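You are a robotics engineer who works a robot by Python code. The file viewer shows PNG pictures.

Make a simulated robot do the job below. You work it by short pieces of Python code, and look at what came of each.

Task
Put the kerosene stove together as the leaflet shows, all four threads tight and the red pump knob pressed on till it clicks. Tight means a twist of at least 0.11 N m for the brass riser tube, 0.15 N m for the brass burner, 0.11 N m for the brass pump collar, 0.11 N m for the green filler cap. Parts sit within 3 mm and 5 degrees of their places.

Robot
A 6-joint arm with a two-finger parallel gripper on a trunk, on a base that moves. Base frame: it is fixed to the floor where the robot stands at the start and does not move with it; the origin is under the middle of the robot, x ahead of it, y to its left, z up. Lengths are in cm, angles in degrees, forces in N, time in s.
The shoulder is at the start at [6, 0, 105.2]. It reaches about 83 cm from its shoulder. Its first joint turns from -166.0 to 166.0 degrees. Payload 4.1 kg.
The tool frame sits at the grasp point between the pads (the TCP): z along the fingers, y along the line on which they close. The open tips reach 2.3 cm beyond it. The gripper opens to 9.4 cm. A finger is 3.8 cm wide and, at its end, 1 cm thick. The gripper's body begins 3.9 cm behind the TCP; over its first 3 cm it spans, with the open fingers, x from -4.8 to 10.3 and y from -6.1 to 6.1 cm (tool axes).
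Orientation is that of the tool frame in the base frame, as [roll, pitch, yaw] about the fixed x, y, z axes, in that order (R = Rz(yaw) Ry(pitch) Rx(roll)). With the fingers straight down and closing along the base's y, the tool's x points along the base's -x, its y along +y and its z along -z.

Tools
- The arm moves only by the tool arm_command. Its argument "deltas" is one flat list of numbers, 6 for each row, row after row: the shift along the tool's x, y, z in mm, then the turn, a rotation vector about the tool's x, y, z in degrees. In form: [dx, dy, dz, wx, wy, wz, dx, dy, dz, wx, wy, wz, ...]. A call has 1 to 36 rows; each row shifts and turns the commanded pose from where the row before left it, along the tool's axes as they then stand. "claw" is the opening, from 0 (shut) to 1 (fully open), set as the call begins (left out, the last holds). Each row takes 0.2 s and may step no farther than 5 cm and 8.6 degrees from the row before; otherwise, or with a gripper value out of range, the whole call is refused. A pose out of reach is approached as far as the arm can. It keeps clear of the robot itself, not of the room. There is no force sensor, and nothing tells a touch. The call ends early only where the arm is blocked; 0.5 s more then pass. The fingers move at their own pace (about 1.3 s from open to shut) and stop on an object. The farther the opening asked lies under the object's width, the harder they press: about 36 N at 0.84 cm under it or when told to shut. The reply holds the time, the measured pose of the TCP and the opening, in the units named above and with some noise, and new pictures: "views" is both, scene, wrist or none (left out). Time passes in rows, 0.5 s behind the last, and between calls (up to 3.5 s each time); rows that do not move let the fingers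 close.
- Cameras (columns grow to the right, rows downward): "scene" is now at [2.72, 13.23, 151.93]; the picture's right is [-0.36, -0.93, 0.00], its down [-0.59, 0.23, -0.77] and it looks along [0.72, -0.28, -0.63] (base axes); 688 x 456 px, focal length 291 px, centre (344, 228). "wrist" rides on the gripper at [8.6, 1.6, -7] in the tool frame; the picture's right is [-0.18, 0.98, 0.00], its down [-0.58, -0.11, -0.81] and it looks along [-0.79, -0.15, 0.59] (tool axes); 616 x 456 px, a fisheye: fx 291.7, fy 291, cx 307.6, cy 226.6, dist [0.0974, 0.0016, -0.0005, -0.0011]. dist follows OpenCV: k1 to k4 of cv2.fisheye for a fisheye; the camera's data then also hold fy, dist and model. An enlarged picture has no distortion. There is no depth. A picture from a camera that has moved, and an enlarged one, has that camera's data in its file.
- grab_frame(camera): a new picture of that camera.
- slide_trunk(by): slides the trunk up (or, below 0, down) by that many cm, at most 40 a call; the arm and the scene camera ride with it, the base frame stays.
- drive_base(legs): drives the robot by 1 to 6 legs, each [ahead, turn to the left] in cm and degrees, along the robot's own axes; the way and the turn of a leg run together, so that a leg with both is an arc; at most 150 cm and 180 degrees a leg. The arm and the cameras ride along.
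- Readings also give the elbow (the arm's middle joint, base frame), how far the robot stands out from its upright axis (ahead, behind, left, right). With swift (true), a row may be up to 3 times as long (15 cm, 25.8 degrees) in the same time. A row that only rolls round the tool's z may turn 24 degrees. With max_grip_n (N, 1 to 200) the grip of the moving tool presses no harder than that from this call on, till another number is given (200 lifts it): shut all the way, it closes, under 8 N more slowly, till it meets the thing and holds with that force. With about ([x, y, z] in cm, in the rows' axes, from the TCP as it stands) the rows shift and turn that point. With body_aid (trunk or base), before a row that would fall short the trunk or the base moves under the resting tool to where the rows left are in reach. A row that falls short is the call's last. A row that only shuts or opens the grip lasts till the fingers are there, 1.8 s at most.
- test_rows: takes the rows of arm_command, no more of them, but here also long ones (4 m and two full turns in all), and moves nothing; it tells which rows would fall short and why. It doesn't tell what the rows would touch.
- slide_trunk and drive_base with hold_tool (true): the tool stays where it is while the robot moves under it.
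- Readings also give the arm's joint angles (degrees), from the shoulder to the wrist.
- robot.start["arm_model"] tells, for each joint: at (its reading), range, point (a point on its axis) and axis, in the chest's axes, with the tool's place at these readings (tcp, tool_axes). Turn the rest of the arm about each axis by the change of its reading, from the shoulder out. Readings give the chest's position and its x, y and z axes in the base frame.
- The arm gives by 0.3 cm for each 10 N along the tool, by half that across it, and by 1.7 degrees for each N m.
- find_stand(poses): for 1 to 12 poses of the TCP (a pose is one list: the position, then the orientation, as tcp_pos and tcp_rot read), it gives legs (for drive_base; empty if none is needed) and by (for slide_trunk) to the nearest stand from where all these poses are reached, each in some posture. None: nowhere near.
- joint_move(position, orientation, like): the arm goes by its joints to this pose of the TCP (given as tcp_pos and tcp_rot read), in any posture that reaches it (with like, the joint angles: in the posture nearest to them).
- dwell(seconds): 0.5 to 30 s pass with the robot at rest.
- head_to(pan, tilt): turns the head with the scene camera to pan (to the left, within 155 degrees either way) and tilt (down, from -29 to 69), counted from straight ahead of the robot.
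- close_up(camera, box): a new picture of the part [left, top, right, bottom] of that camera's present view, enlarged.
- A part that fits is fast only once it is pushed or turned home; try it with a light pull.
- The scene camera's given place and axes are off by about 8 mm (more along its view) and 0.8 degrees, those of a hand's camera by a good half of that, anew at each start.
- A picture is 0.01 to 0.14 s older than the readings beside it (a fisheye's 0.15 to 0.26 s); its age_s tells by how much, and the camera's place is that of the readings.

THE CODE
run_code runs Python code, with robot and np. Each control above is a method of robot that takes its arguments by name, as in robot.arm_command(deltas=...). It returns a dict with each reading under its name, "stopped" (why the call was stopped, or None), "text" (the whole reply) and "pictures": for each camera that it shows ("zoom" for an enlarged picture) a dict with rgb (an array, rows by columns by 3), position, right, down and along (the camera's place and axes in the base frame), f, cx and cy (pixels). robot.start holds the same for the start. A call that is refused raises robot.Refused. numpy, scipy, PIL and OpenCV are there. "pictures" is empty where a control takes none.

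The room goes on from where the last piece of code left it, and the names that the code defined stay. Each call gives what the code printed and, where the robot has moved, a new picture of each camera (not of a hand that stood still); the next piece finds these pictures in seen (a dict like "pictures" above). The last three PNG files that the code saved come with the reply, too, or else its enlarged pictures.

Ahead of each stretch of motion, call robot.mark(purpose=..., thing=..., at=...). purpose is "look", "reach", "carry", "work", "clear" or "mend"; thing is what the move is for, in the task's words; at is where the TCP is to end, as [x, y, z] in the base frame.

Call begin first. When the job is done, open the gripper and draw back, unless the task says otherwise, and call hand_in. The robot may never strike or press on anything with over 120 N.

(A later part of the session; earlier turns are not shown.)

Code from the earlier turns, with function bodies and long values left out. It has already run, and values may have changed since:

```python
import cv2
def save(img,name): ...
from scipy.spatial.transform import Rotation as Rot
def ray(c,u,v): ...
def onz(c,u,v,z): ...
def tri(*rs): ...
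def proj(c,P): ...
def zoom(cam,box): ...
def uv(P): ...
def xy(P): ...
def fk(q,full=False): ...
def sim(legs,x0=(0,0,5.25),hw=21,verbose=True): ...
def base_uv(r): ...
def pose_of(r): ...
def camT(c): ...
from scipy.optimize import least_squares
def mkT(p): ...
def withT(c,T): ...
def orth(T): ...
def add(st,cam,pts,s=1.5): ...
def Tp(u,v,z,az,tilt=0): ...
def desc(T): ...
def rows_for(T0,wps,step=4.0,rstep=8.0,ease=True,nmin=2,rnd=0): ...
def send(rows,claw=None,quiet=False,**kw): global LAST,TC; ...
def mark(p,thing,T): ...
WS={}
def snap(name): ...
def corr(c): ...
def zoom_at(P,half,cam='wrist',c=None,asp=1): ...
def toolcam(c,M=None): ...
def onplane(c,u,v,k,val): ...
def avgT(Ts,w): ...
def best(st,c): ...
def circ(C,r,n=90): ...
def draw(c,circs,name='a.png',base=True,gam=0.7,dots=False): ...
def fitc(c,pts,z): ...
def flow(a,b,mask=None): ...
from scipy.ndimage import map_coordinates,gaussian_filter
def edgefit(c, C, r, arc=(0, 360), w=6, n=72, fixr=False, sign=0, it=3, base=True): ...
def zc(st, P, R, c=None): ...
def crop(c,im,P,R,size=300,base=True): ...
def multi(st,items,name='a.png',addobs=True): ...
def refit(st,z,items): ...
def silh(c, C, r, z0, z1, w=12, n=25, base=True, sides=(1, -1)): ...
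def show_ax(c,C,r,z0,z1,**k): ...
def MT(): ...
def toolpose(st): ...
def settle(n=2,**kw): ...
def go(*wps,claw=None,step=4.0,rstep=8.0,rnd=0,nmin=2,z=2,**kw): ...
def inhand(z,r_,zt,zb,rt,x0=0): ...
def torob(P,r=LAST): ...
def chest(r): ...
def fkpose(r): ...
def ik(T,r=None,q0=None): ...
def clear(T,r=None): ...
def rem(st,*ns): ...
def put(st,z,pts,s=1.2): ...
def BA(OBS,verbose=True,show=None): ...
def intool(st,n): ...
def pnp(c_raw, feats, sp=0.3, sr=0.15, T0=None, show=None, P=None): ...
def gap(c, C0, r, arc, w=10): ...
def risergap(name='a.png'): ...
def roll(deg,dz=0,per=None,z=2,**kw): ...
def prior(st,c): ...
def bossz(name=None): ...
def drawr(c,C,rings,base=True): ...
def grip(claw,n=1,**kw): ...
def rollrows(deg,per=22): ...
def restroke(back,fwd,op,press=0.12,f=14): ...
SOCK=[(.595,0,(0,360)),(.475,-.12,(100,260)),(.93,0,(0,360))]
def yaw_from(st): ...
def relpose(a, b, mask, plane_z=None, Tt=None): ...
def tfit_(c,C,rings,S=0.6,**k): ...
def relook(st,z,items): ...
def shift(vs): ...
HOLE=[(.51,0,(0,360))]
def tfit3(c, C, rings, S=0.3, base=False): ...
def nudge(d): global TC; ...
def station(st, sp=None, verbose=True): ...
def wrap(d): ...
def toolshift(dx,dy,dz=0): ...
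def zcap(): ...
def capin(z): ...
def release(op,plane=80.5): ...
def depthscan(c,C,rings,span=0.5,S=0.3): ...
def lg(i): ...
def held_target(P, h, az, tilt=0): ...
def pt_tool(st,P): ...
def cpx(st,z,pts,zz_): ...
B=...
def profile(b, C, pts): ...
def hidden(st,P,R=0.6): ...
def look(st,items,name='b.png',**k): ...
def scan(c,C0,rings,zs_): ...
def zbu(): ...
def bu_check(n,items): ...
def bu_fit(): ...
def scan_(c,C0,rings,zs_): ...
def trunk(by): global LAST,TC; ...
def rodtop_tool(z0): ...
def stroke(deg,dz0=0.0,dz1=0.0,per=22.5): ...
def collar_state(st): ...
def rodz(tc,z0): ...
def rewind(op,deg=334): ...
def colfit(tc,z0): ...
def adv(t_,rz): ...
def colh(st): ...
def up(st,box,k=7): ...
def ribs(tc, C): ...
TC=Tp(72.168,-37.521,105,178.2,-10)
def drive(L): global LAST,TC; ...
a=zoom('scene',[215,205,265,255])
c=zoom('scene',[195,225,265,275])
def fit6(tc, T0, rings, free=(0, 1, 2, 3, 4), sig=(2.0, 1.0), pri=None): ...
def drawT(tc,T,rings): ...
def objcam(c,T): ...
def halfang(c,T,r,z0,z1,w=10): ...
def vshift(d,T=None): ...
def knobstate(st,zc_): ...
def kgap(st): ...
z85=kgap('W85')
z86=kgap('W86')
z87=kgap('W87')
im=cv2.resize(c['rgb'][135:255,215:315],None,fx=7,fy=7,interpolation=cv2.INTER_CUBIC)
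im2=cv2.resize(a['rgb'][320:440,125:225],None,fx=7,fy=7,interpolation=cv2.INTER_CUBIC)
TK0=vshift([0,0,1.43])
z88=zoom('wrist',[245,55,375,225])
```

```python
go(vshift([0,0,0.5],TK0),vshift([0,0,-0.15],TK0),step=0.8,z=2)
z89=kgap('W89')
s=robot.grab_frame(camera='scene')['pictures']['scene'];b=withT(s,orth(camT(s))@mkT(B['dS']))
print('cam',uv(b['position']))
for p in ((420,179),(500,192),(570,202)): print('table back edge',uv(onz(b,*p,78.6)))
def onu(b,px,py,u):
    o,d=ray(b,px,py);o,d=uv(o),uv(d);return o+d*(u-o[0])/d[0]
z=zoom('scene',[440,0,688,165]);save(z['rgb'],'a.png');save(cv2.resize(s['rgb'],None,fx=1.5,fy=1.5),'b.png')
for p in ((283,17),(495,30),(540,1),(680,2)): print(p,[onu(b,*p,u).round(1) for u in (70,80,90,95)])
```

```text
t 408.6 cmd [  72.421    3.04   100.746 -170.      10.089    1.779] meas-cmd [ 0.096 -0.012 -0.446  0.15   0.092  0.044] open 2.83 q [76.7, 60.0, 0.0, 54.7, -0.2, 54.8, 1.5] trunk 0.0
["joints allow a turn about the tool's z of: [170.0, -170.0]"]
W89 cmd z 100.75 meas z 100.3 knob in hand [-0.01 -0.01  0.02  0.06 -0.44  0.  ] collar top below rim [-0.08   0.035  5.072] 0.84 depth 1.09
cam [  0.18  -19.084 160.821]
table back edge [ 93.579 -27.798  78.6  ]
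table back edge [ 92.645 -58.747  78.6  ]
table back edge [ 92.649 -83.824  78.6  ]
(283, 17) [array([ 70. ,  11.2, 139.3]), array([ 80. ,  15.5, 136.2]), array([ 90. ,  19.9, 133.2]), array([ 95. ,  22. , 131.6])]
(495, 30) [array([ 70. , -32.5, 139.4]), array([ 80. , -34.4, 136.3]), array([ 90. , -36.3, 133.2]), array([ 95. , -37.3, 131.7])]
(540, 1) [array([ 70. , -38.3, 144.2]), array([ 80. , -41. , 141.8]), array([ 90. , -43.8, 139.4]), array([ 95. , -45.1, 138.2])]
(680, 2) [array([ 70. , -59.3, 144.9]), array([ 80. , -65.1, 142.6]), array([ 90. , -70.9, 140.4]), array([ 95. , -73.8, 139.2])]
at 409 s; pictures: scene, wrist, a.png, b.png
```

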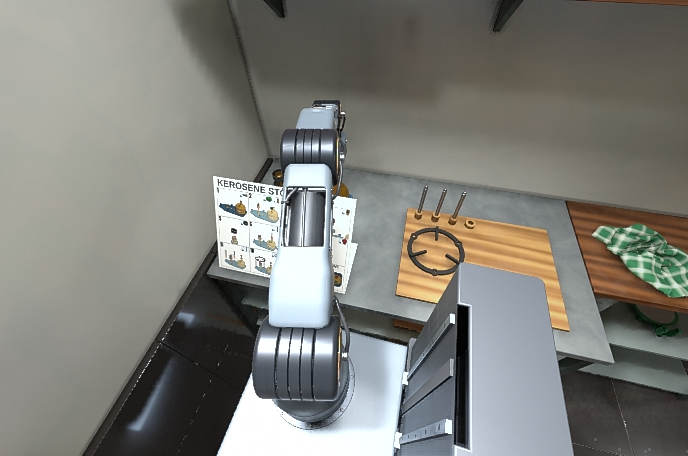

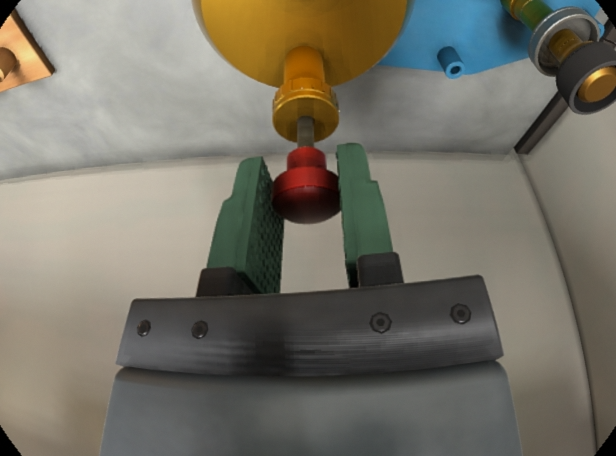

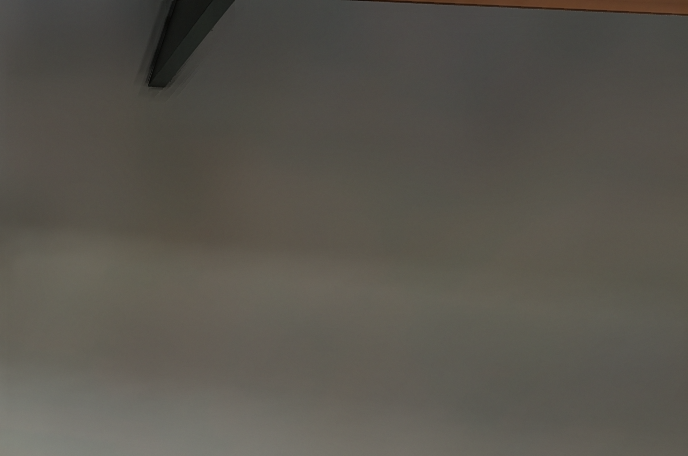

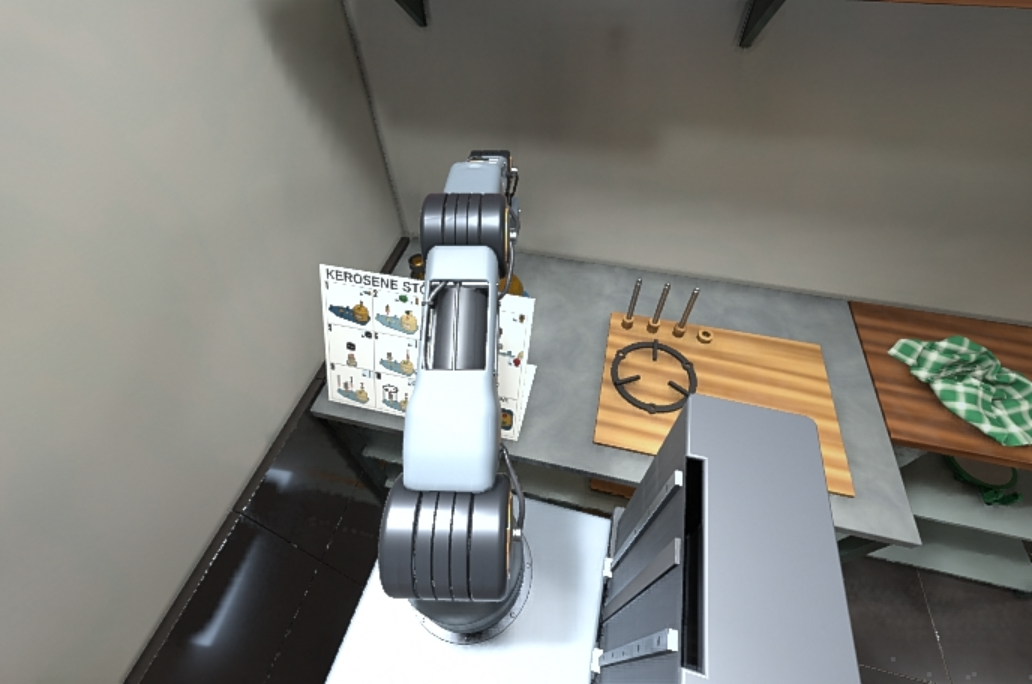

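```python
L1=uv(B['P']['l1']);SN=uv(B['P']['sN']);SF=uv(B['P']['sF']);SL=uv(B['P']['sL'])
TG=Tp(L1[0],L1[1],92.3+0.5,168,-8);Tpre=Tp(L1[0]-0.5,L1[1]+0.1,98.8,168,-8)
for T in (Tpre,TG,Tp(SN[0],SN[1],107,265,-8),Tp(SN[0],SN[1],94,265,-8)): print(clear(T))
mark('clear','red pump knob',vshift([0,0,4.5]))
grip(4.2/9.4,n=1,quiet=True)
go(vshift([-0.3,0,3.0]),vshift([-0.6,-2.5,4.6]),step=2.5,z=0,quiet=True)
mark('reach','leg',TG)
go(Tp(71.8,-12,104,180,-9),Tp(71.7,-24,101.5,170,-8),Tpre,step=4.5,rnd=2,z=3,claw=3.2/9.4)
snap('W90')
Z90={n:zc('W90',uv(B['P'][n]),1.3) for n in ('l1','l2')};Z90['h']=zc('W90',[72.3,-28.35,81],2.6)
save(np.hstack([Z90['l1']['rgb'],Z90['l2']['rgb']]),'a.png');save(Z90['h']['rgb'],'b.png')
```

```text
(array([105.,  66.,   0.,  46.,   1.,  60.,  -5.]), np.float64(0.0), 'forearm', np.float64(22.7), 'elbow', np.float64(23.9), 'upper', np.float64(27.0))
(array([105.,  74.,   0.,  41.,   1.,  57.,  -5.]), np.float64(0.0), 'forearm', np.float64(19.2), 'elbow', np.float64(19.9), 'upper', np.float64(23.3))
(array([ 63.,  50.,   0.,  62.,   8.,  64., -63.]), np.float64(0.0), 'forearm', np.float64(22.0), 'elbow', np.float64(29.8), 'upper', np.float64(34.9))
(array([ 63.,  61.,   0.,  64.,   9.,  51., -65.]), np.float64(0.0), 'forearm', np.float64(11.3), 'elbow', np.float64(21.3), 'upper', np.float64(28.8))
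["joints allow a turn about the tool's z of: [170.0, -170.0]"]
["joints allow a turn about the tool's z of: [170.0, -170.0]"]
t 413.1 cmd [ 71.801 -28.253  98.8   168.      7.8    -1.658] meas-cmd [-0.074 -0.113 -0.64   0.05  -0.289  0.068] open 3.24 q [105.1, 66.0, 0.0, 46.7, 0.8, 59.6, -5.3] trunk 0.0
["joints allow a turn about the tool's z of: [170.0, -160.0]"]
at 413 s; pictures: scene, wrist, a.png, b.png
```

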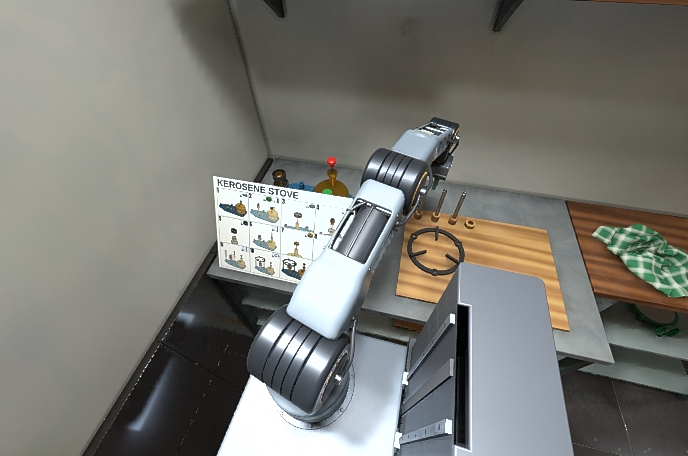

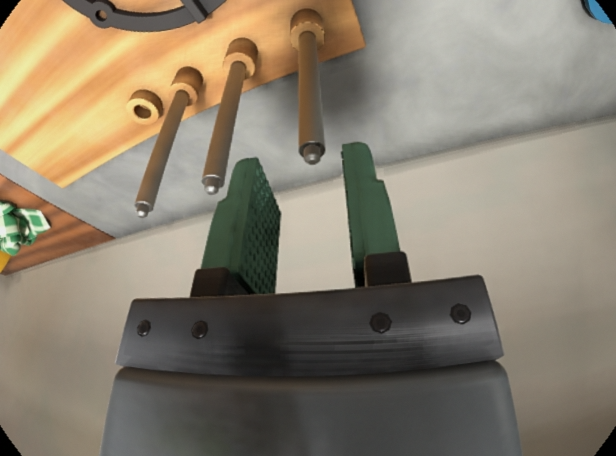

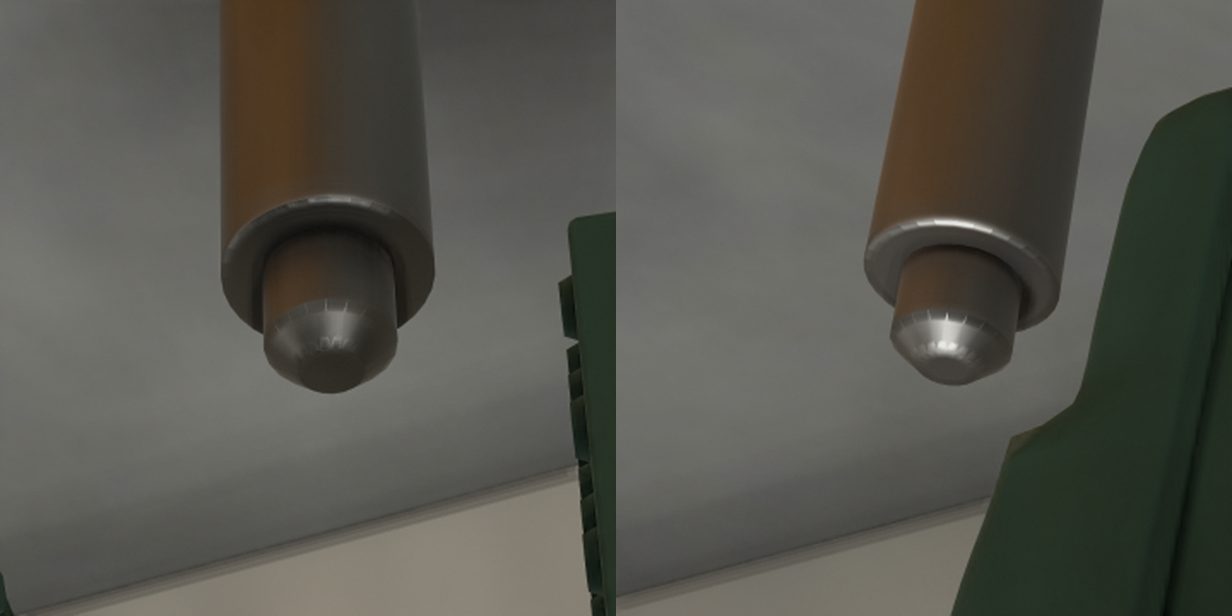

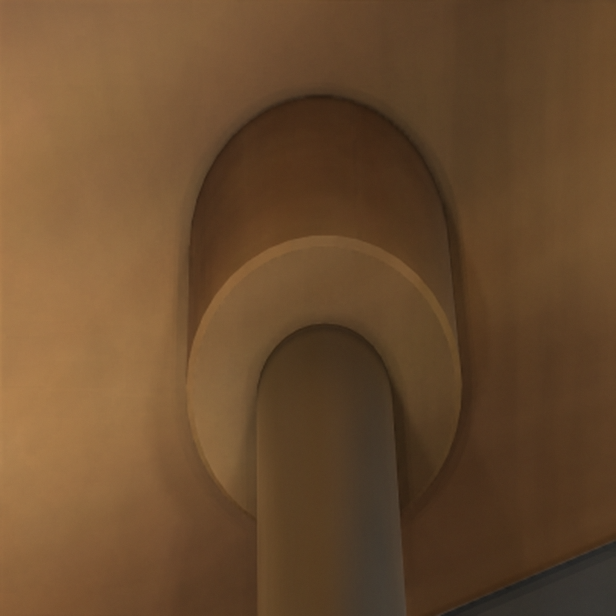

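```python
o=look('W90',[('rodh',[(1.76,0,(-100,100))]),('hR',HOLE)],'a.png')
Z90['l3']=zc('W90',uv(B['P']['l3']),1.3)
put('W90',Z90['l1'],{'l1':(331,376)},3);put('W90',Z90['l2'],{'l2':(950-616,370)},3)
station('W90')
b=best('W90',Z90['l1']);C=uv(onz(b,331,376,94.49));print('tip',C,L1)
profile(b,C,{'body top outer':[(221,268),(250,216),(325,194),(400,216),(435,268),(415,315),(240,315)],'pin base':[(263,275),(285,238),(328,226),(372,238),(394,272)],'cone start':[(265,347),(285,311),(330,298),(376,312),(397,345),(283,378)]})
bh=best('W90',Z90['h'])
for zz in (81.6,81.9,82.2):
    Ch,rh,e,_=edgefit(bh,[C[0],C[1],zz],1.25,arc=(-120,120),w=25);print(Ch,rh,e)
profile(bh,Ch,{'holder top':[(188,385),(225,278),(322,236),(420,276),(461,385),(435,478),(215,480)],'holder bottom':[(193,215),(235,130),(320,96),(405,130),(445,205)],'leg foot':[(259,385),(280,343),(325,323),(370,342),(391,382)]})
print(silh(b,C,0.68,92.5,93.3));Tl=np.eye(4);Tl[:3,:3]=Rot.from_euler('x',180,degrees=True).as_matrix();Tl[:3,3]=xy(C);print(halfang(b,Tl,0.68,1.3,2.4),halfang(bh,Tl,0.68,9.5,11.5))
```

```text
rodh [ 72.441 -46.509  80.83 ] moved [ 0.182 -0.185] score 1.17
hR [ 63.086 -42.503  80.124] moved [ 0.097 -0.099] score 1.08
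W90 tool-cmd [-0.138 -0.148 -0.735  0.138 -0.147  0.047] res {'rodh': [1.6, 1.7], 'hR': [-1.1, 0.6], 'l1': [-0.7, -4.6], 'l2': [-0.7, -4.0]}
tip [ 72.416 -28.386  94.49 ] [ 72.301 -28.353  94.486]
body top outer r 0.660 z 93.679 res 0.021
pin base r 0.402 z 93.679 res 0.007
cone start r 0.401 z 94.251 res 0.010
[ 72.469 -28.417  81.6  ] 1.3378796455613462 0.18357631855503723
[ 72.333 -28.365  81.9  ] 1.319719592944936 0.20087008563790884
[ 72.196 -28.314  82.2  ] 1.3012127306977441 0.16180169411062945
holder top r 1.301 z 82.189 res 0.019
holder bottom r 1.314 z 79.553 res 0.014
leg foot r 0.637 z 82.262 res 0.013
[np.float64(-0.3876636038681241), np.float64(-0.510643659202295)]
(np.float64(0.6539041043075325), np.float64(0.0007221327744494982), np.float64(10.644537337921655)) (np.float64(0.6572342374894999), np.float64(0.011355977837665128), np.float64(10.644537337921655))
at 413 s; pictures: a.png
```

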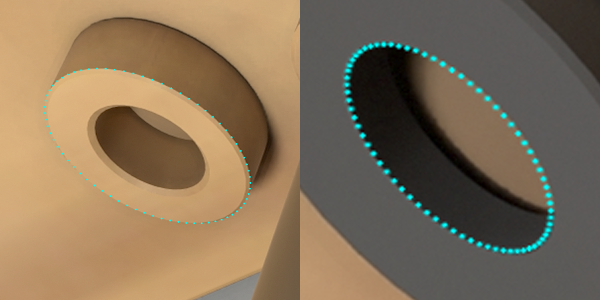

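```python
Tt=toolpose('W90');err=np.array([72.32,-28.36,92.3])-uv(Tt[:3,3]);print(err)
go(vshift([err[0],err[1],-2.0]),vshift(err),step=2.2,z=1)
grip(0,n=1,max_grip_n=20)
snap('W91');za=zoom('wrist',[265,170,355,275]);zb=zc('W91',[72.3,-28.35,81.6],2.2)
save(np.hstack([za['rgb'],zb['rgb']]),'a.png')
```

```text
[ 0.657  0.042 -5.765]
t 414.4 cmd [ 72.458 -28.212  93.035 168.      7.8    -1.658] meas-cmd [ 0.111 -0.036 -0.485  0.05  -0.289  0.068] open 3.24 q [104.6, 74.6, 0.0, 40.0, 0.7, 57.7, -4.8] trunk 0.0
["joints allow a turn about the tool's z of: [170.0, -160.0]"]
t 416.0 cmd [ 72.458 -28.212  93.035 168.      7.8    -1.658] meas-cmd [ 0.002 -0.047 -0.525  0.15  -0.231 -0.135] open 1.24 q [104.6, 74.2, 0.0, 40.8, 0.3, 57.1, -4.5] trunk 0.0
["joints allow a turn about the tool's z of: [170.0, -160.0]"]
at 416 s; pictures: scene, wrist, a.png
```

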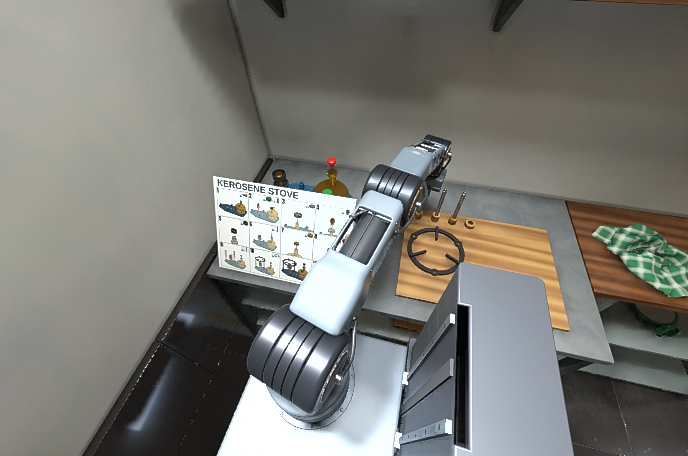

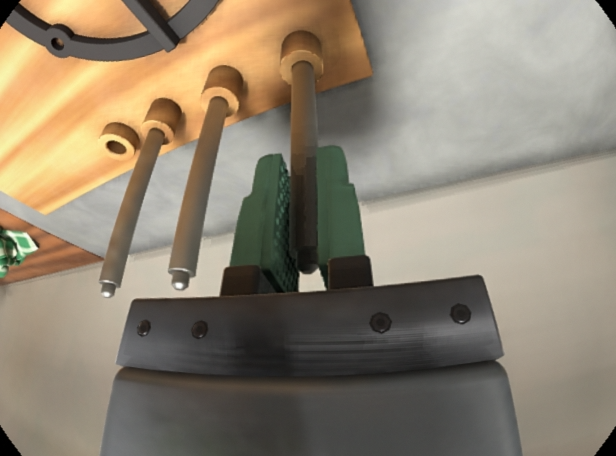

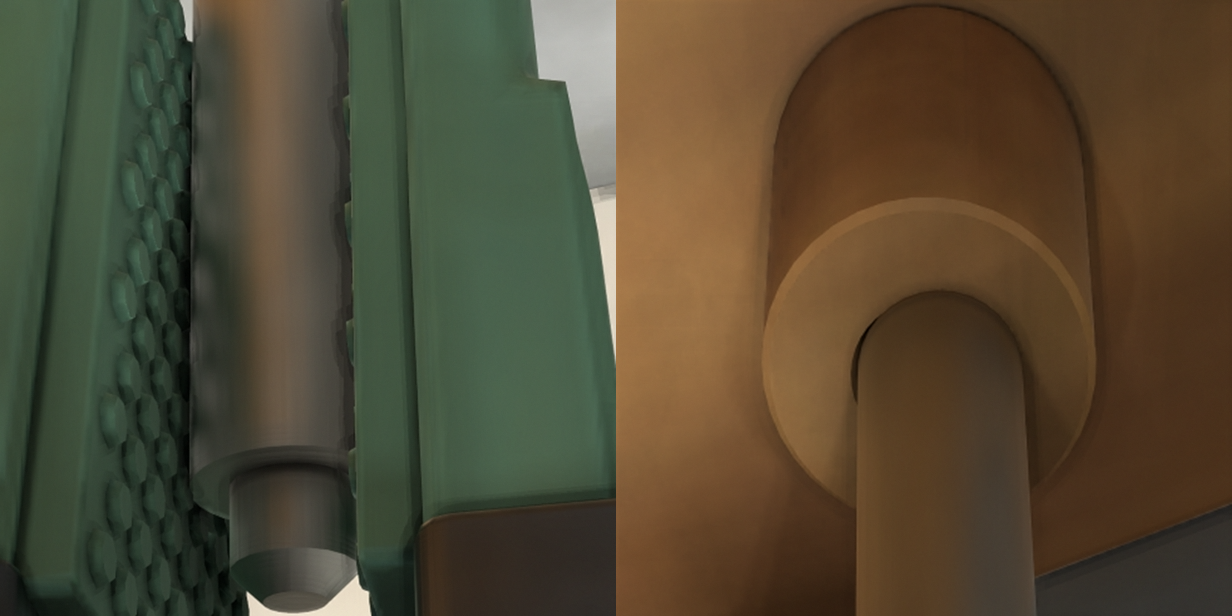

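```python
mark('carry','leg',Tp(SN[0],SN[1],93.3,265,-8))
go(vshift([0,-0.05,3.5]),vshift([-0.5,0.8,9]),Tp(70.8,-24.5,106.5,176,-8),step=3.0,rnd=1,z=2)
snap('W92');zb=zoom('wrist',[262,25,342,105]);za=zoom('wrist',[265,170,355,275])
save(np.hstack([za['rgb'],zb['rgb']]),'a.png')
```

```text
t 417.9 cmd [ 70.8   -24.5   106.5   176.      7.955  -0.556] meas-cmd [ 0.145  0.159 -0.35  -0.05   0.014  0.193] open 1.24 q [102.2, 54.8, 0.0, 54.1, 1.9, 63.3, -10.6] trunk 0.0
["joints allow a turn about the tool's z of: [180.0, -160.0]"]
at 418 s; pictures: scene, wrist, a.png
```

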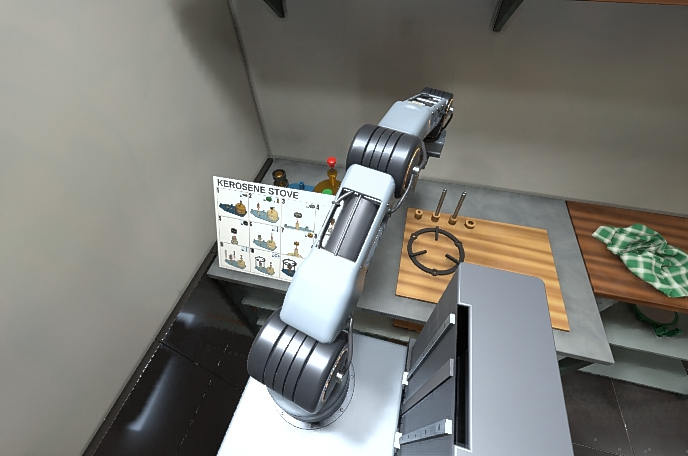

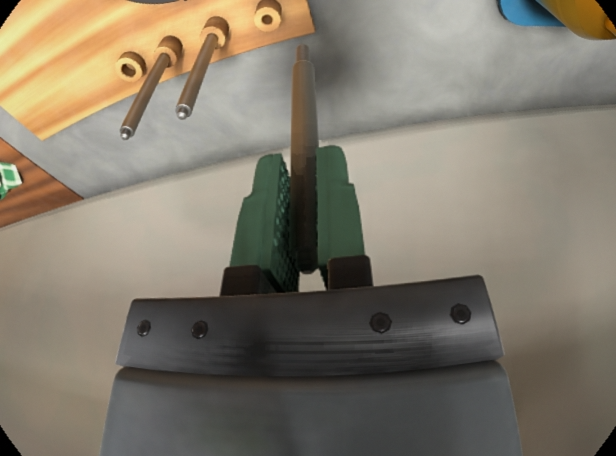

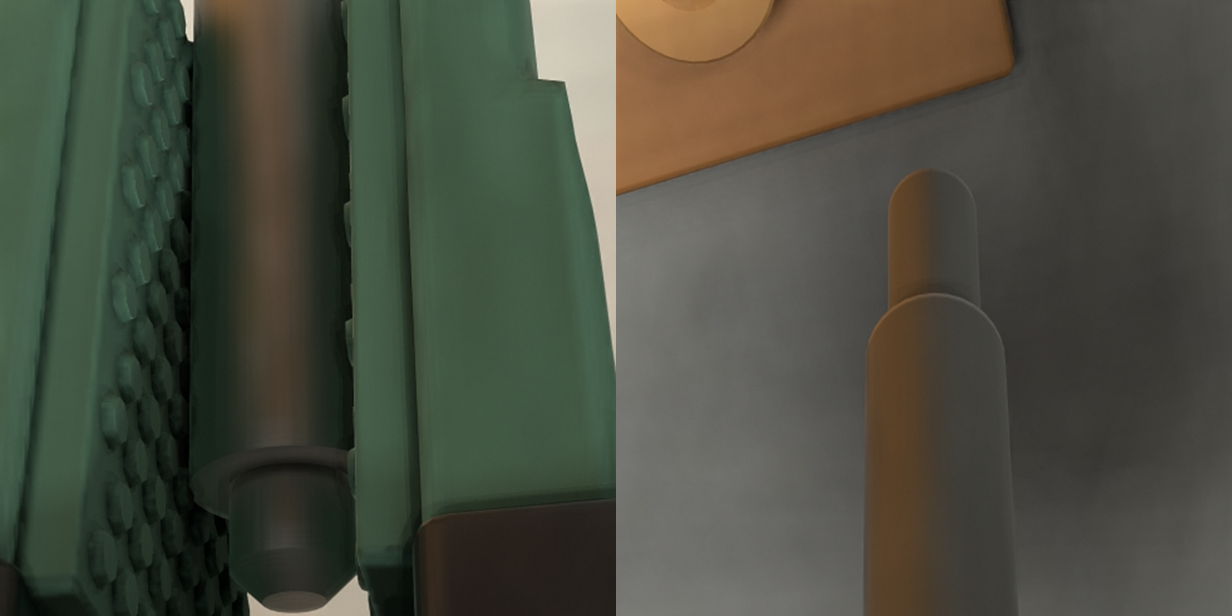

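```python
def contour(c,T,item):
    pc=np.linalg.inv(T)@np.r_[c['position'],1];a0=np.arctan2(pc[1],pc[0]);D=np.hypot(pc[0],pc[1])
    if item[0]=='r':
        _,r,dz,(x,y),n=item;a=a0+np.radians(np.linspace(x,y,n));P=np.c_[r*np.cos(a),r*np.sin(a),0*a+dz];Tn=np.c_[-np.sin(a),np.cos(a),0*a]
    else:
        _,r,(z0,z1),sg,n=item;a=a0+sg*np.arccos(r/D);zz=np.linspace(z0,z1,n);P=np.c_[0*zz+r*np.cos(a),0*zz+r*np.sin(a),zz];Tn=np.tile([0,0,1.],(n,1))
    P=P@T[:3,:3].T+T[:3,3];Q=proj(c,P);t=proj(c,P+.01*Tn@T[:3,:3].T)-Q;nn=np.c_[t[:,1],-t[:,0]];return Q,nn/np.linalg.norm(nn,axis=1)[:,None]
def modelfit(cams,model,x0,sg,ws=(14,6,3,2.5),show=True):
    # model(x)-> list of (cam index,T,item); sg: prior sigmas
    imgs=[gaussian_filter(np.sqrt(c['rgb'].astype(float)+8),(0.9,0.9,0)) for c in cams];x=np.array(x0,float);x0=x.copy();sg=np.array(sg,float)
    for w in ws:
        E=[]
        for k,T,it in model(x):
            p,nn=contour(cams[k],T,it);s=np.arange(-w,w+.01,.25);Q=p[:,None]+s[None,:,None]*nn[:,None]
            V=np.stack([map_coordinates(imgs[k][...,ch],[Q[...,1],Q[...,0]],order=1,mode='nearest') for ch in range(3)],-1);G=np.linalg.norm(np.gradient(V,axis=1),axis=2)
            G=gaussian_filter(G,(1.0,0));j=G.argmax(1);H_,W_=imgs[k].shape[:2];ok=(j>0)&(j<len(s)-1)&(p[:,0]>3)&(p[:,0]<W_-3)&(p[:,1]>3)&(p[:,1]<H_-3)
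            E.append((p+s[j][:,None]*nn,nn,ok*np.clip(G.max(1)/0.03,0.2,1)))
        def f(y): return np.concatenate([wt*((contour(cams[k],T,it)[0]-q)*nn).sum(1) for (k,T,it),(q,nn,wt) in zip(model(y),E)])
        def ff(y): r=f(y)/0.7;return np.r_[r/(1+(r/2)**2)**.25,(y-x0)/sg]
        x=least_squares(ff,x).x
    res=float(np.median(np.abs(f(x))));ims=[np.ascontiguousarray((255*(c['rgb']/255.)**.7).astype('uint8')) for c in cams]
    for k,T,it in model(x):
        for q in contour(cams[k],T,it)[0]: cv2.circle(ims[k],(int(round(q[0]*16)),int(round(q[1]*16))),12,(0,255,255),-1,cv2.LINE_AA,4)
    return x,res,ims
def legitems(T,Lb,rp,Lp,rb=0.655):
    top=[('r',rb-0.03,0,(-70,60),16),('r',0.40,0,(-70,70),14),('r',0.40,-0.57,(-80,80),14),('s',0.40,(-0.5,-0.3),1,4),('s',0.40,(-0.5,-0.3),-1,4),('s',rb,(0.3,3.3),-1,14)]
    bot=[('r',rb,Lb-0.04,(-70,70),20),('s',rb,(Lb-3.5,Lb-0.2),1,20),('s',rb,(Lb-3.5,Lb-0.2),-1,20),('s',rp,(Lb+1.1,Lb+Lp-0.3),1,10),('s',rp,(Lb+1.1,Lb+Lp-0.3),-1,10),('r',rp,Lb+Lp-0.15,(-65,65),14)]
    return [(0,T,i) for i in top]+[(1,T,i) for i in bot]
ta,tb=toolcam(za),toolcam(zb)
mdl=lambda x:legitems(mkT([x[0],x[1],x[2],x[3],x[4],0]),*x[5:8])
# start values from the pixels
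def ontool(c,px,py,zz): o,d=ray(c,px,py);return o+d*(zz-o[2])/d[2]
print(ontool(ta,292,602,-2.05),ontool(tb,936-616,355,10.35))
x,res,ims=modelfit([ta,tb],mdl,[-0.15,0,-1.25,0,8,11.7,0.44,2.45],[.3,.1,.3,1,1,.3,.05,.4],ws=(25,12,6,3,2.5));print(x,res);save(np.hstack(ims),'a.png')
```

```text
[-0.402 -0.075 -2.05 ] [ 1.611 -0.014 10.35 ]
[-0.133 -0.034 -1.371  0.117  7.569 12.072  0.449  2.563] 0.2874356197257269
at 418 s; pictures: a.png
```

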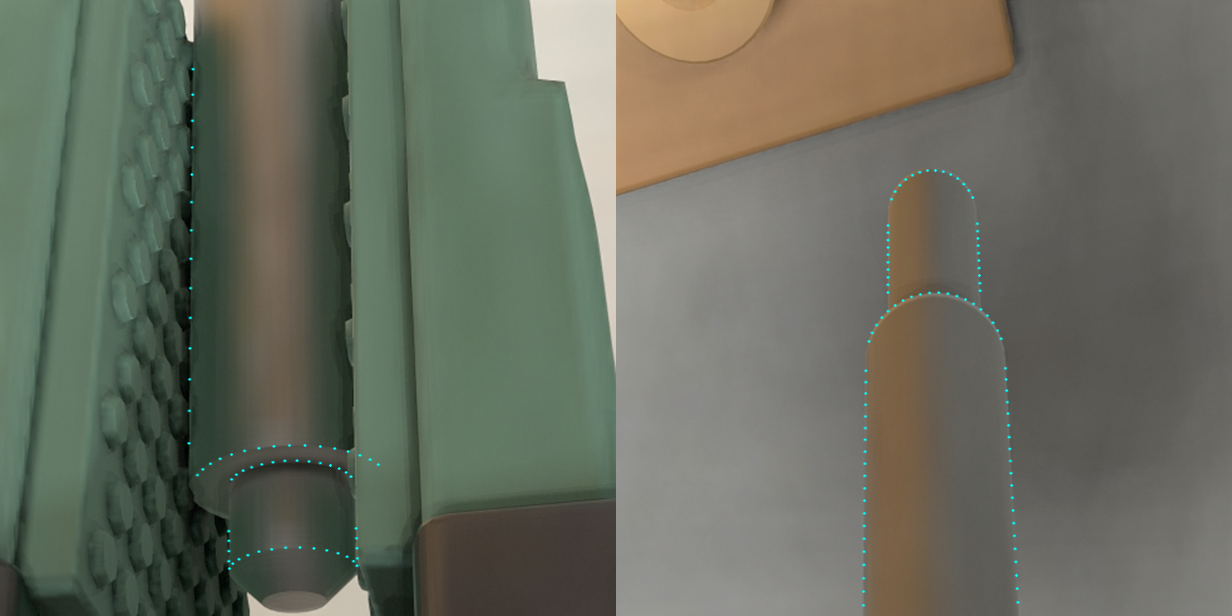

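```python
mdl=lambda x:legitems(mkT([x[0],x[1],x[2],x[3],x[4],0]),*x[5:8],rb=0.65)
x,res,ims=modelfit([ta,tb],mdl,x,[.3,.1,.3,1,1,.3,.05,.4],ws=(6,3,2.5));print(x,res)
LG=x.copy();HL=mkT([*x[:5],0]);pin=(HL@[0,0,x[5]+x[7],1])[:3];print('pin end',pin)
def legpose(P,HL,s,az):
    # TCP pose with the leg plumb and its point s (along the leg) at table point P
    T=Tp(0,0,0,az);T[:3,:3]=T[:3,:3]@HL[:3,:3].T;T[:3,3]=xy(P)-T[:3,:3]@(HL@[0,0,s,1])[:3];return T
Th=legpose(SN+[0,0,1.3+0.5],HL,x[5]+x[7],265);print(desc(Th),clear(Th));d=desc(Th)
way=[Tp(68,-10,107.3,205,-7.8),Tp(65,5,107.3,238,-7.7),Tp(d[0]+.3,d[1]-2,106,262,-7.6),vshift([0,0,5],Th),Th]
for T in way: print(clear(T))
go(*way,step=4.2,rnd=1,z=3)
snap('W93')
o=look('W93',[('sN',SOCK),('sF',SOCK),('sL',SOCK)],'a.png');station('W93');print(intool('W93','sN'))
zb=zoom('wrist',[262,15,342,95]);save(zb['rgb'],'b.png')
```

```text
[-0.065 -0.019 -1.408  0.117  7.626 11.958  0.445  2.543] 0.29057172047344637
pin end [ 1.859 -0.049 12.964]
[ 62.813  18.144  97.173 -95.008   0.546   7.584] (array([ 63.,  58.,   0.,  64.,   8.,  54., -64.]), np.float64(0.0), 'forearm', np.float64(13.8), 'elbow', np.float64(23.5), 'upper', np.float64(30.5))
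(array([ 90.,  44.,   0.,  71.,   4.,  58., -28.]), np.float64(0.0), 'forearm', np.float64(23.9), 'elbow', np.float64(30.9), 'upper', np.float64(36.2))
(array([ 75.,  43.,   0.,  74.,   6.,  58., -48.]), np.float64(0.0), 'forearm', np.float64(22.9), 'elbow', np.float64(31.6), 'upper', np.float64(37.1))
(array([ 64.,  49.,   0.,  65.,   7.,  62., -61.]), np.float64(0.0), 'forearm', np.float64(21.3), 'elbow', np.float64(29.6), 'upper', np.float64(35.1))
(array([ 63.,  53.,   0.,  64.,   8.,  59., -63.]), np.float64(0.0), 'forearm', np.float64(17.8), 'elbow', np.float64(26.9), 'upper', np.float64(32.9))
(array([ 63.,  58.,   0.,  64.,   8.,  54., -64.]), np.float64(0.0), 'forearm', np.float64(13.8), 'elbow', np.float64(23.5), 'upper', np.float64(30.5))
t 421.6 cmd [ 62.813  18.144  97.173 -95.008   0.546   7.584] meas-cmd [ 0.063  0.296 -0.693  0.058 -0.209 -0.207] open 1.24 q [62.2, 59.2, 0.0, 62.8, 8.1, 54.6, -63.5] trunk 0.0
["joints allow a turn about the tool's z of: [230.0, -110.0]"]
sL hidden
sN [62.832 17.97  82.276] moved [ 0.007 -0.051] score 0.52
sF [77.793 17.428 82.251] moved [ 0.192 -0.05 ] score 0.70
W93 tool-cmd [ 0.056  0.357 -0.648  0.053 -0.192 -0.129] res {'sN': [-1.0, 0.4], 'sF': [1.4, -0.9]}
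[ 2.333 -0.068 14.064]
at 422 s; pictures: scene, wrist, a.png, b.png
```

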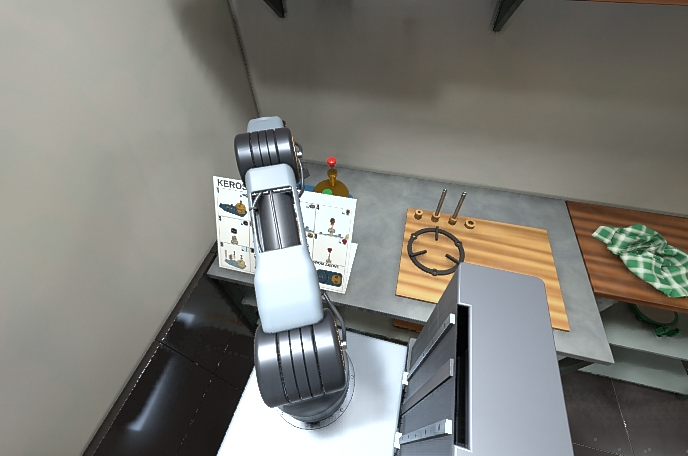

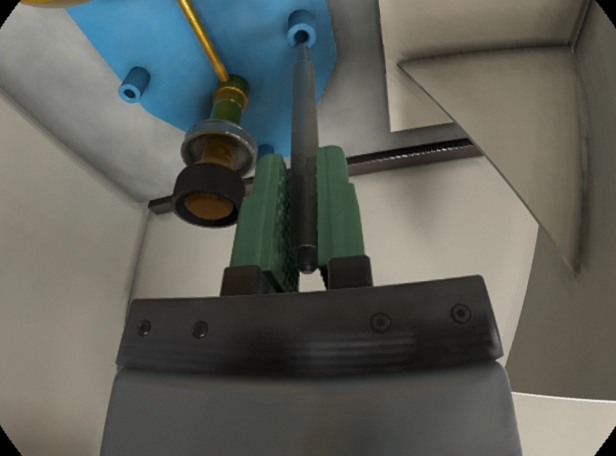

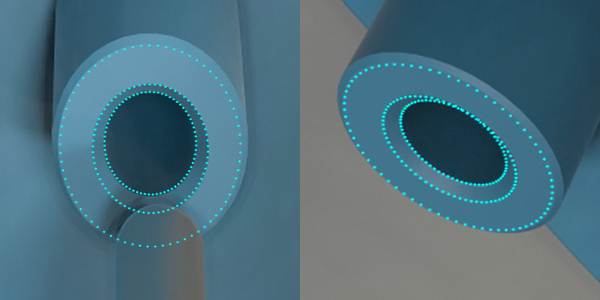

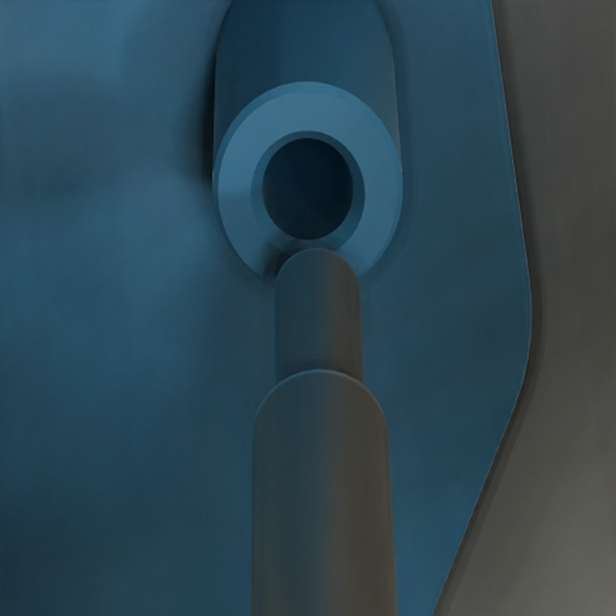

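```python
def legfit(x0,ws=(8,4,2.5),box=(262,15,342,95)):
    za=zoom('wrist',[265,170,355,275]);zb=zoom('wrist',list(box));ta,tb=toolcam(za),toolcam(zb)
    x,res,ims=modelfit([ta,tb],mdl,x0,[.1,.05,.1,.7,.7,.01,.01,.01],ws=ws);return x,res,ims,tb
def legalign(st,name,x0,**k):
    x,res,ims,tb=legfit(x0,**k);H=mkT([*x[:5],0]);E=H@mkT([0,0,x[5]+x[7],0,0,0])
    s=intool(st,name);d=(np.linalg.inv(E)@np.r_[s,1])[:3]
    Tt=toolpose(st);ax=uv(Tt[:3,:3]@H[:3,2]);dw=uv(Tt[:3,:3]@(s-E[:3,3]))
    print('leg',x.round(3),'res %.2f'%res,'\nsocket from pin end (table axes)',dw,'leg lean (deg, foot toward u,v)',np.degrees(ax[:2]).round(2))
    return x,dw,np.degrees(ax[:2]),ims
x,dw,lean,ims=legalign('W93','sN',LG);save(np.hstack(ims),'a.png')
# depth check from the socket's own size
tb=toolcam(zb);Ts=mkT([*intool('W93','sN'),0,7.6,0]);print(SOCK)
oc=objcam(tb,Ts);print(edgefit(oc,[0,0,0],0.595,arc=(-120,120),w=4,base=False)[:3],edgefit(oc,[0,0,0.12],0.475,arc=(90,270),w=4,base=False)[:3])
```

```text
leg [-0.1   -0.03  -1.387  0.035  7.8   11.947  0.439  2.571] res 0.30 
socket from pin end (table axes) [-0.003 -0.321 -1.118] leg lean (deg, foot toward u,v) [-0.28 -0.3 ]
[(0.595, 0, (0, 360)), (0.475, -0.12, (100, 260)), (0.93, 0, (0, 360))]
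(array([-0.005,  0.007,  0.   ]), np.float64(0.6004598704486713), 0.0576703210777397) (array([-0.007,  0.004,  0.12 ]), np.float64(0.47899938243218837), 0.03777956714725073)
at 422 s; pictures: a.png
```

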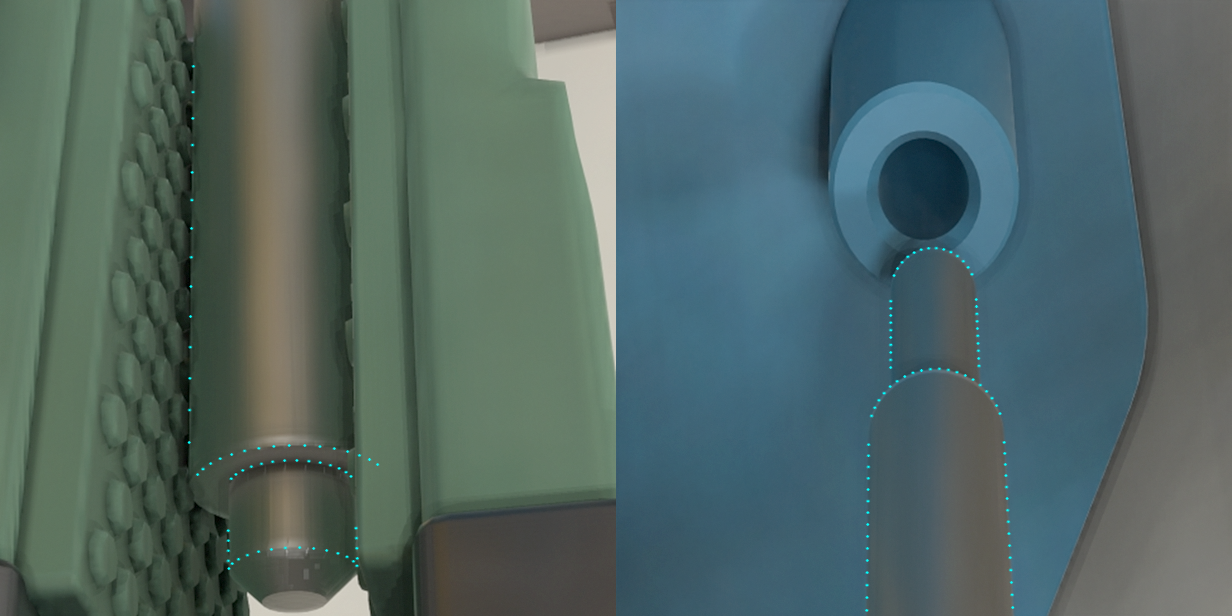

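```python
def legmove(x,dw,lean,dz):
    # commanded pose: leg set plumb about its pin end, shifted by dw sideways and dz down
    E=(TC@mkT([*x[:5],0])@[0,0,x[5]+x[7],1])[:3];w=xy([-lean[1],lean[0],0]);R_=Rot.from_rotvec(np.radians(w)).as_matrix()
    T=TC.copy();T[:3,:3]=R_@TC[:3,:3];T[:3,3]=E+R_@(TC[:3,3]-E)+xy([dw[0],dw[1],-dz]);return T
Tt=toolpose('W93');T=legmove(x,dw,lean,0);print('lean after',np.degrees(uv(T[:3,:3]@TC[:3,:3].T@Tt[:3,:3]@mkT([*x[:5],0])[:3,2])[:2]))
dw[1]-=0.02;x93=x
go(legmove(x,dw,lean,0.4),legmove(x,dw,lean,1.9),step=0.42,z=2)
snap('W94');WS['W94']['contact']=True
o=look('W94',[('sF',SOCK)],None);station('W94')
x,dw,lean,ims=legalign('W94','sN',x93);zb=zoom('wrist',[262,15,342,95]);save(np.hstack([zb['rgb'],ims[1]]),'a.png')
```

```text
lean after [-0. -0.]
t 423.5 cmd [ 62.746  17.735  95.273 -94.973   0.824   7.879] meas-cmd [ 0.086  0.099 -0.523  0.023 -0.292  0.576] open 1.24 q [63.0, 60.3, 0.0, 64.1, 9.3, 51.9, -65.4] trunk 0.0
["joints allow a turn about the tool's z of: [230.0, -100.0]"]
sF [77.642 17.533 82.251] moved [0.041 0.054] score 0.81
W94 tool-cmd [ 0.14   0.077 -0.537  0.046 -0.376  0.488] res {'sF': [-0.0, -0.1]}
leg [-0.093 -0.034 -1.382 -0.217  7.528 11.954  0.44   2.58 ] res 0.37 
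socket from pin end (table axes) [0.012 0.09  0.693] leg lean (deg, foot toward u,v) [-0.41  0.91]
at 424 s; pictures: scene, wrist, a.png
```

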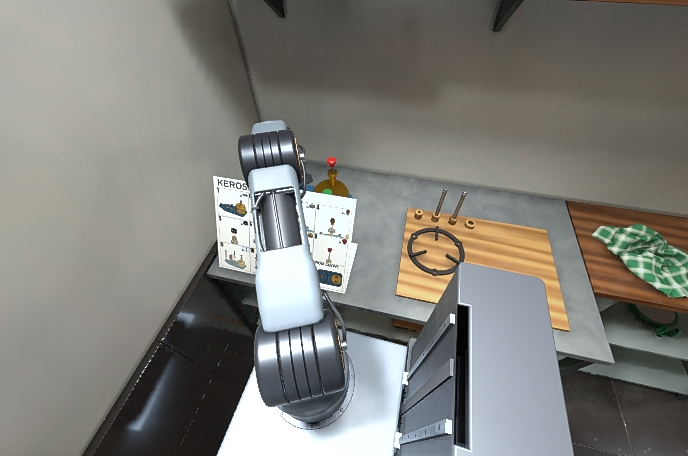

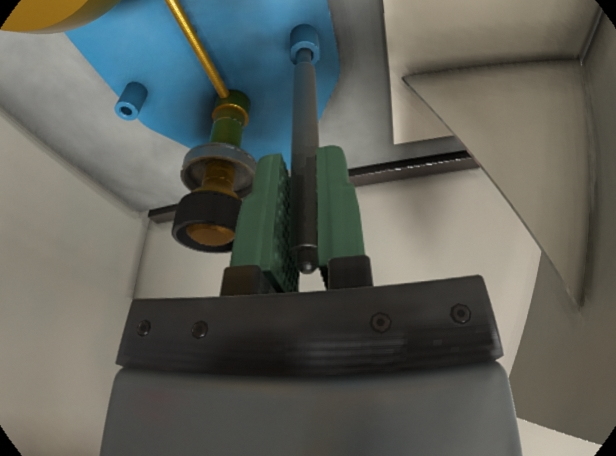

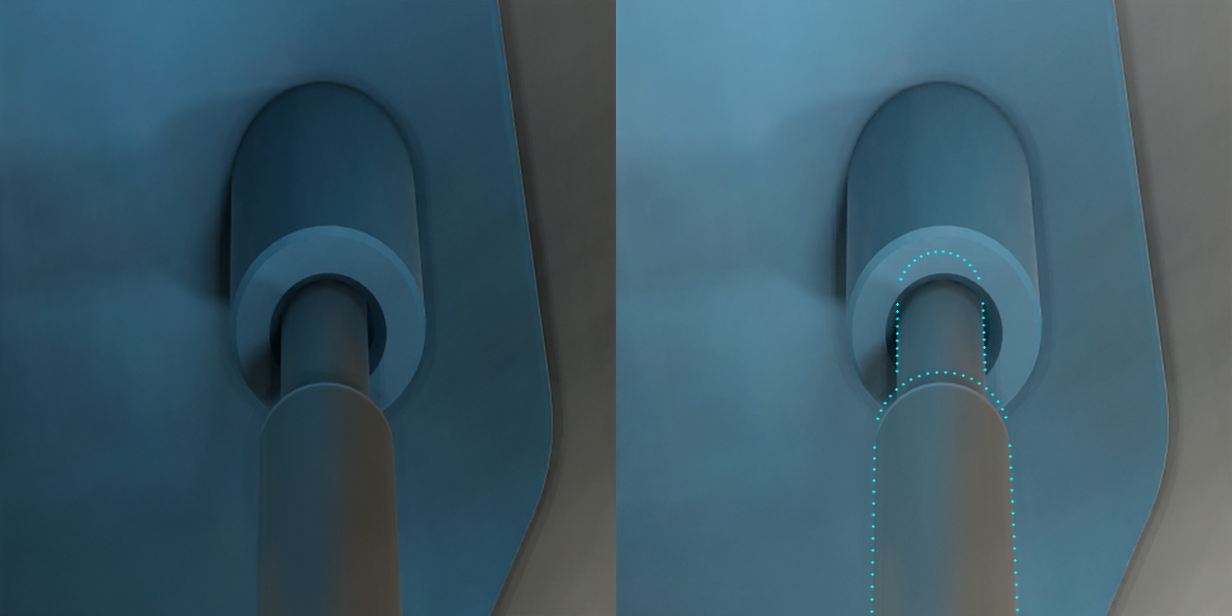

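```python
go(vshift([-0.08,0.2,-0.6]),vshift([-0.08,0.2,-2.15]),step=0.5,z=2)
snap('W95');WS['W95']['contact']=True
o=look('W95',[('sF',SOCK)],None);station('W95')
zb=zoom('wrist',[262,15,342,95]);za=zoom('wrist',[265,170,355,275]);save(np.hstack([za['rgb'],zb['rgb']]),'a.png')
H=mkT([*x93[:5],0]);print('socket top from the leg shoulder',(np.linalg.inv(H)@np.r_[intool('W95','sN'),1])[:3]-[0,0,x93[5]])
```

```text
t 425.2 cmd [ 62.666  17.935  93.123 -94.973   0.824   7.879] meas-cmd [ 0.033  0.138 -0.373  0.023 -0.028  0.155] open 1.24 q [62.7, 62.5, 0.0, 63.7, 9.0, 50.0, -65.1] trunk 0.0
["joints allow a turn about the tool's z of: [230.0, -100.0]"]
sF [77.548 17.543 82.251] moved [-0.053  0.065] score 0.85
W95 tool-cmd [ 0.094  0.038 -0.417  0.075 -0.118  0.075] res {'sF': [-0.1, -0.0]}
socket top from the leg shoulder [-0.103 -0.019 -0.129]
at 425 s; pictures: scene, wrist, a.png
```

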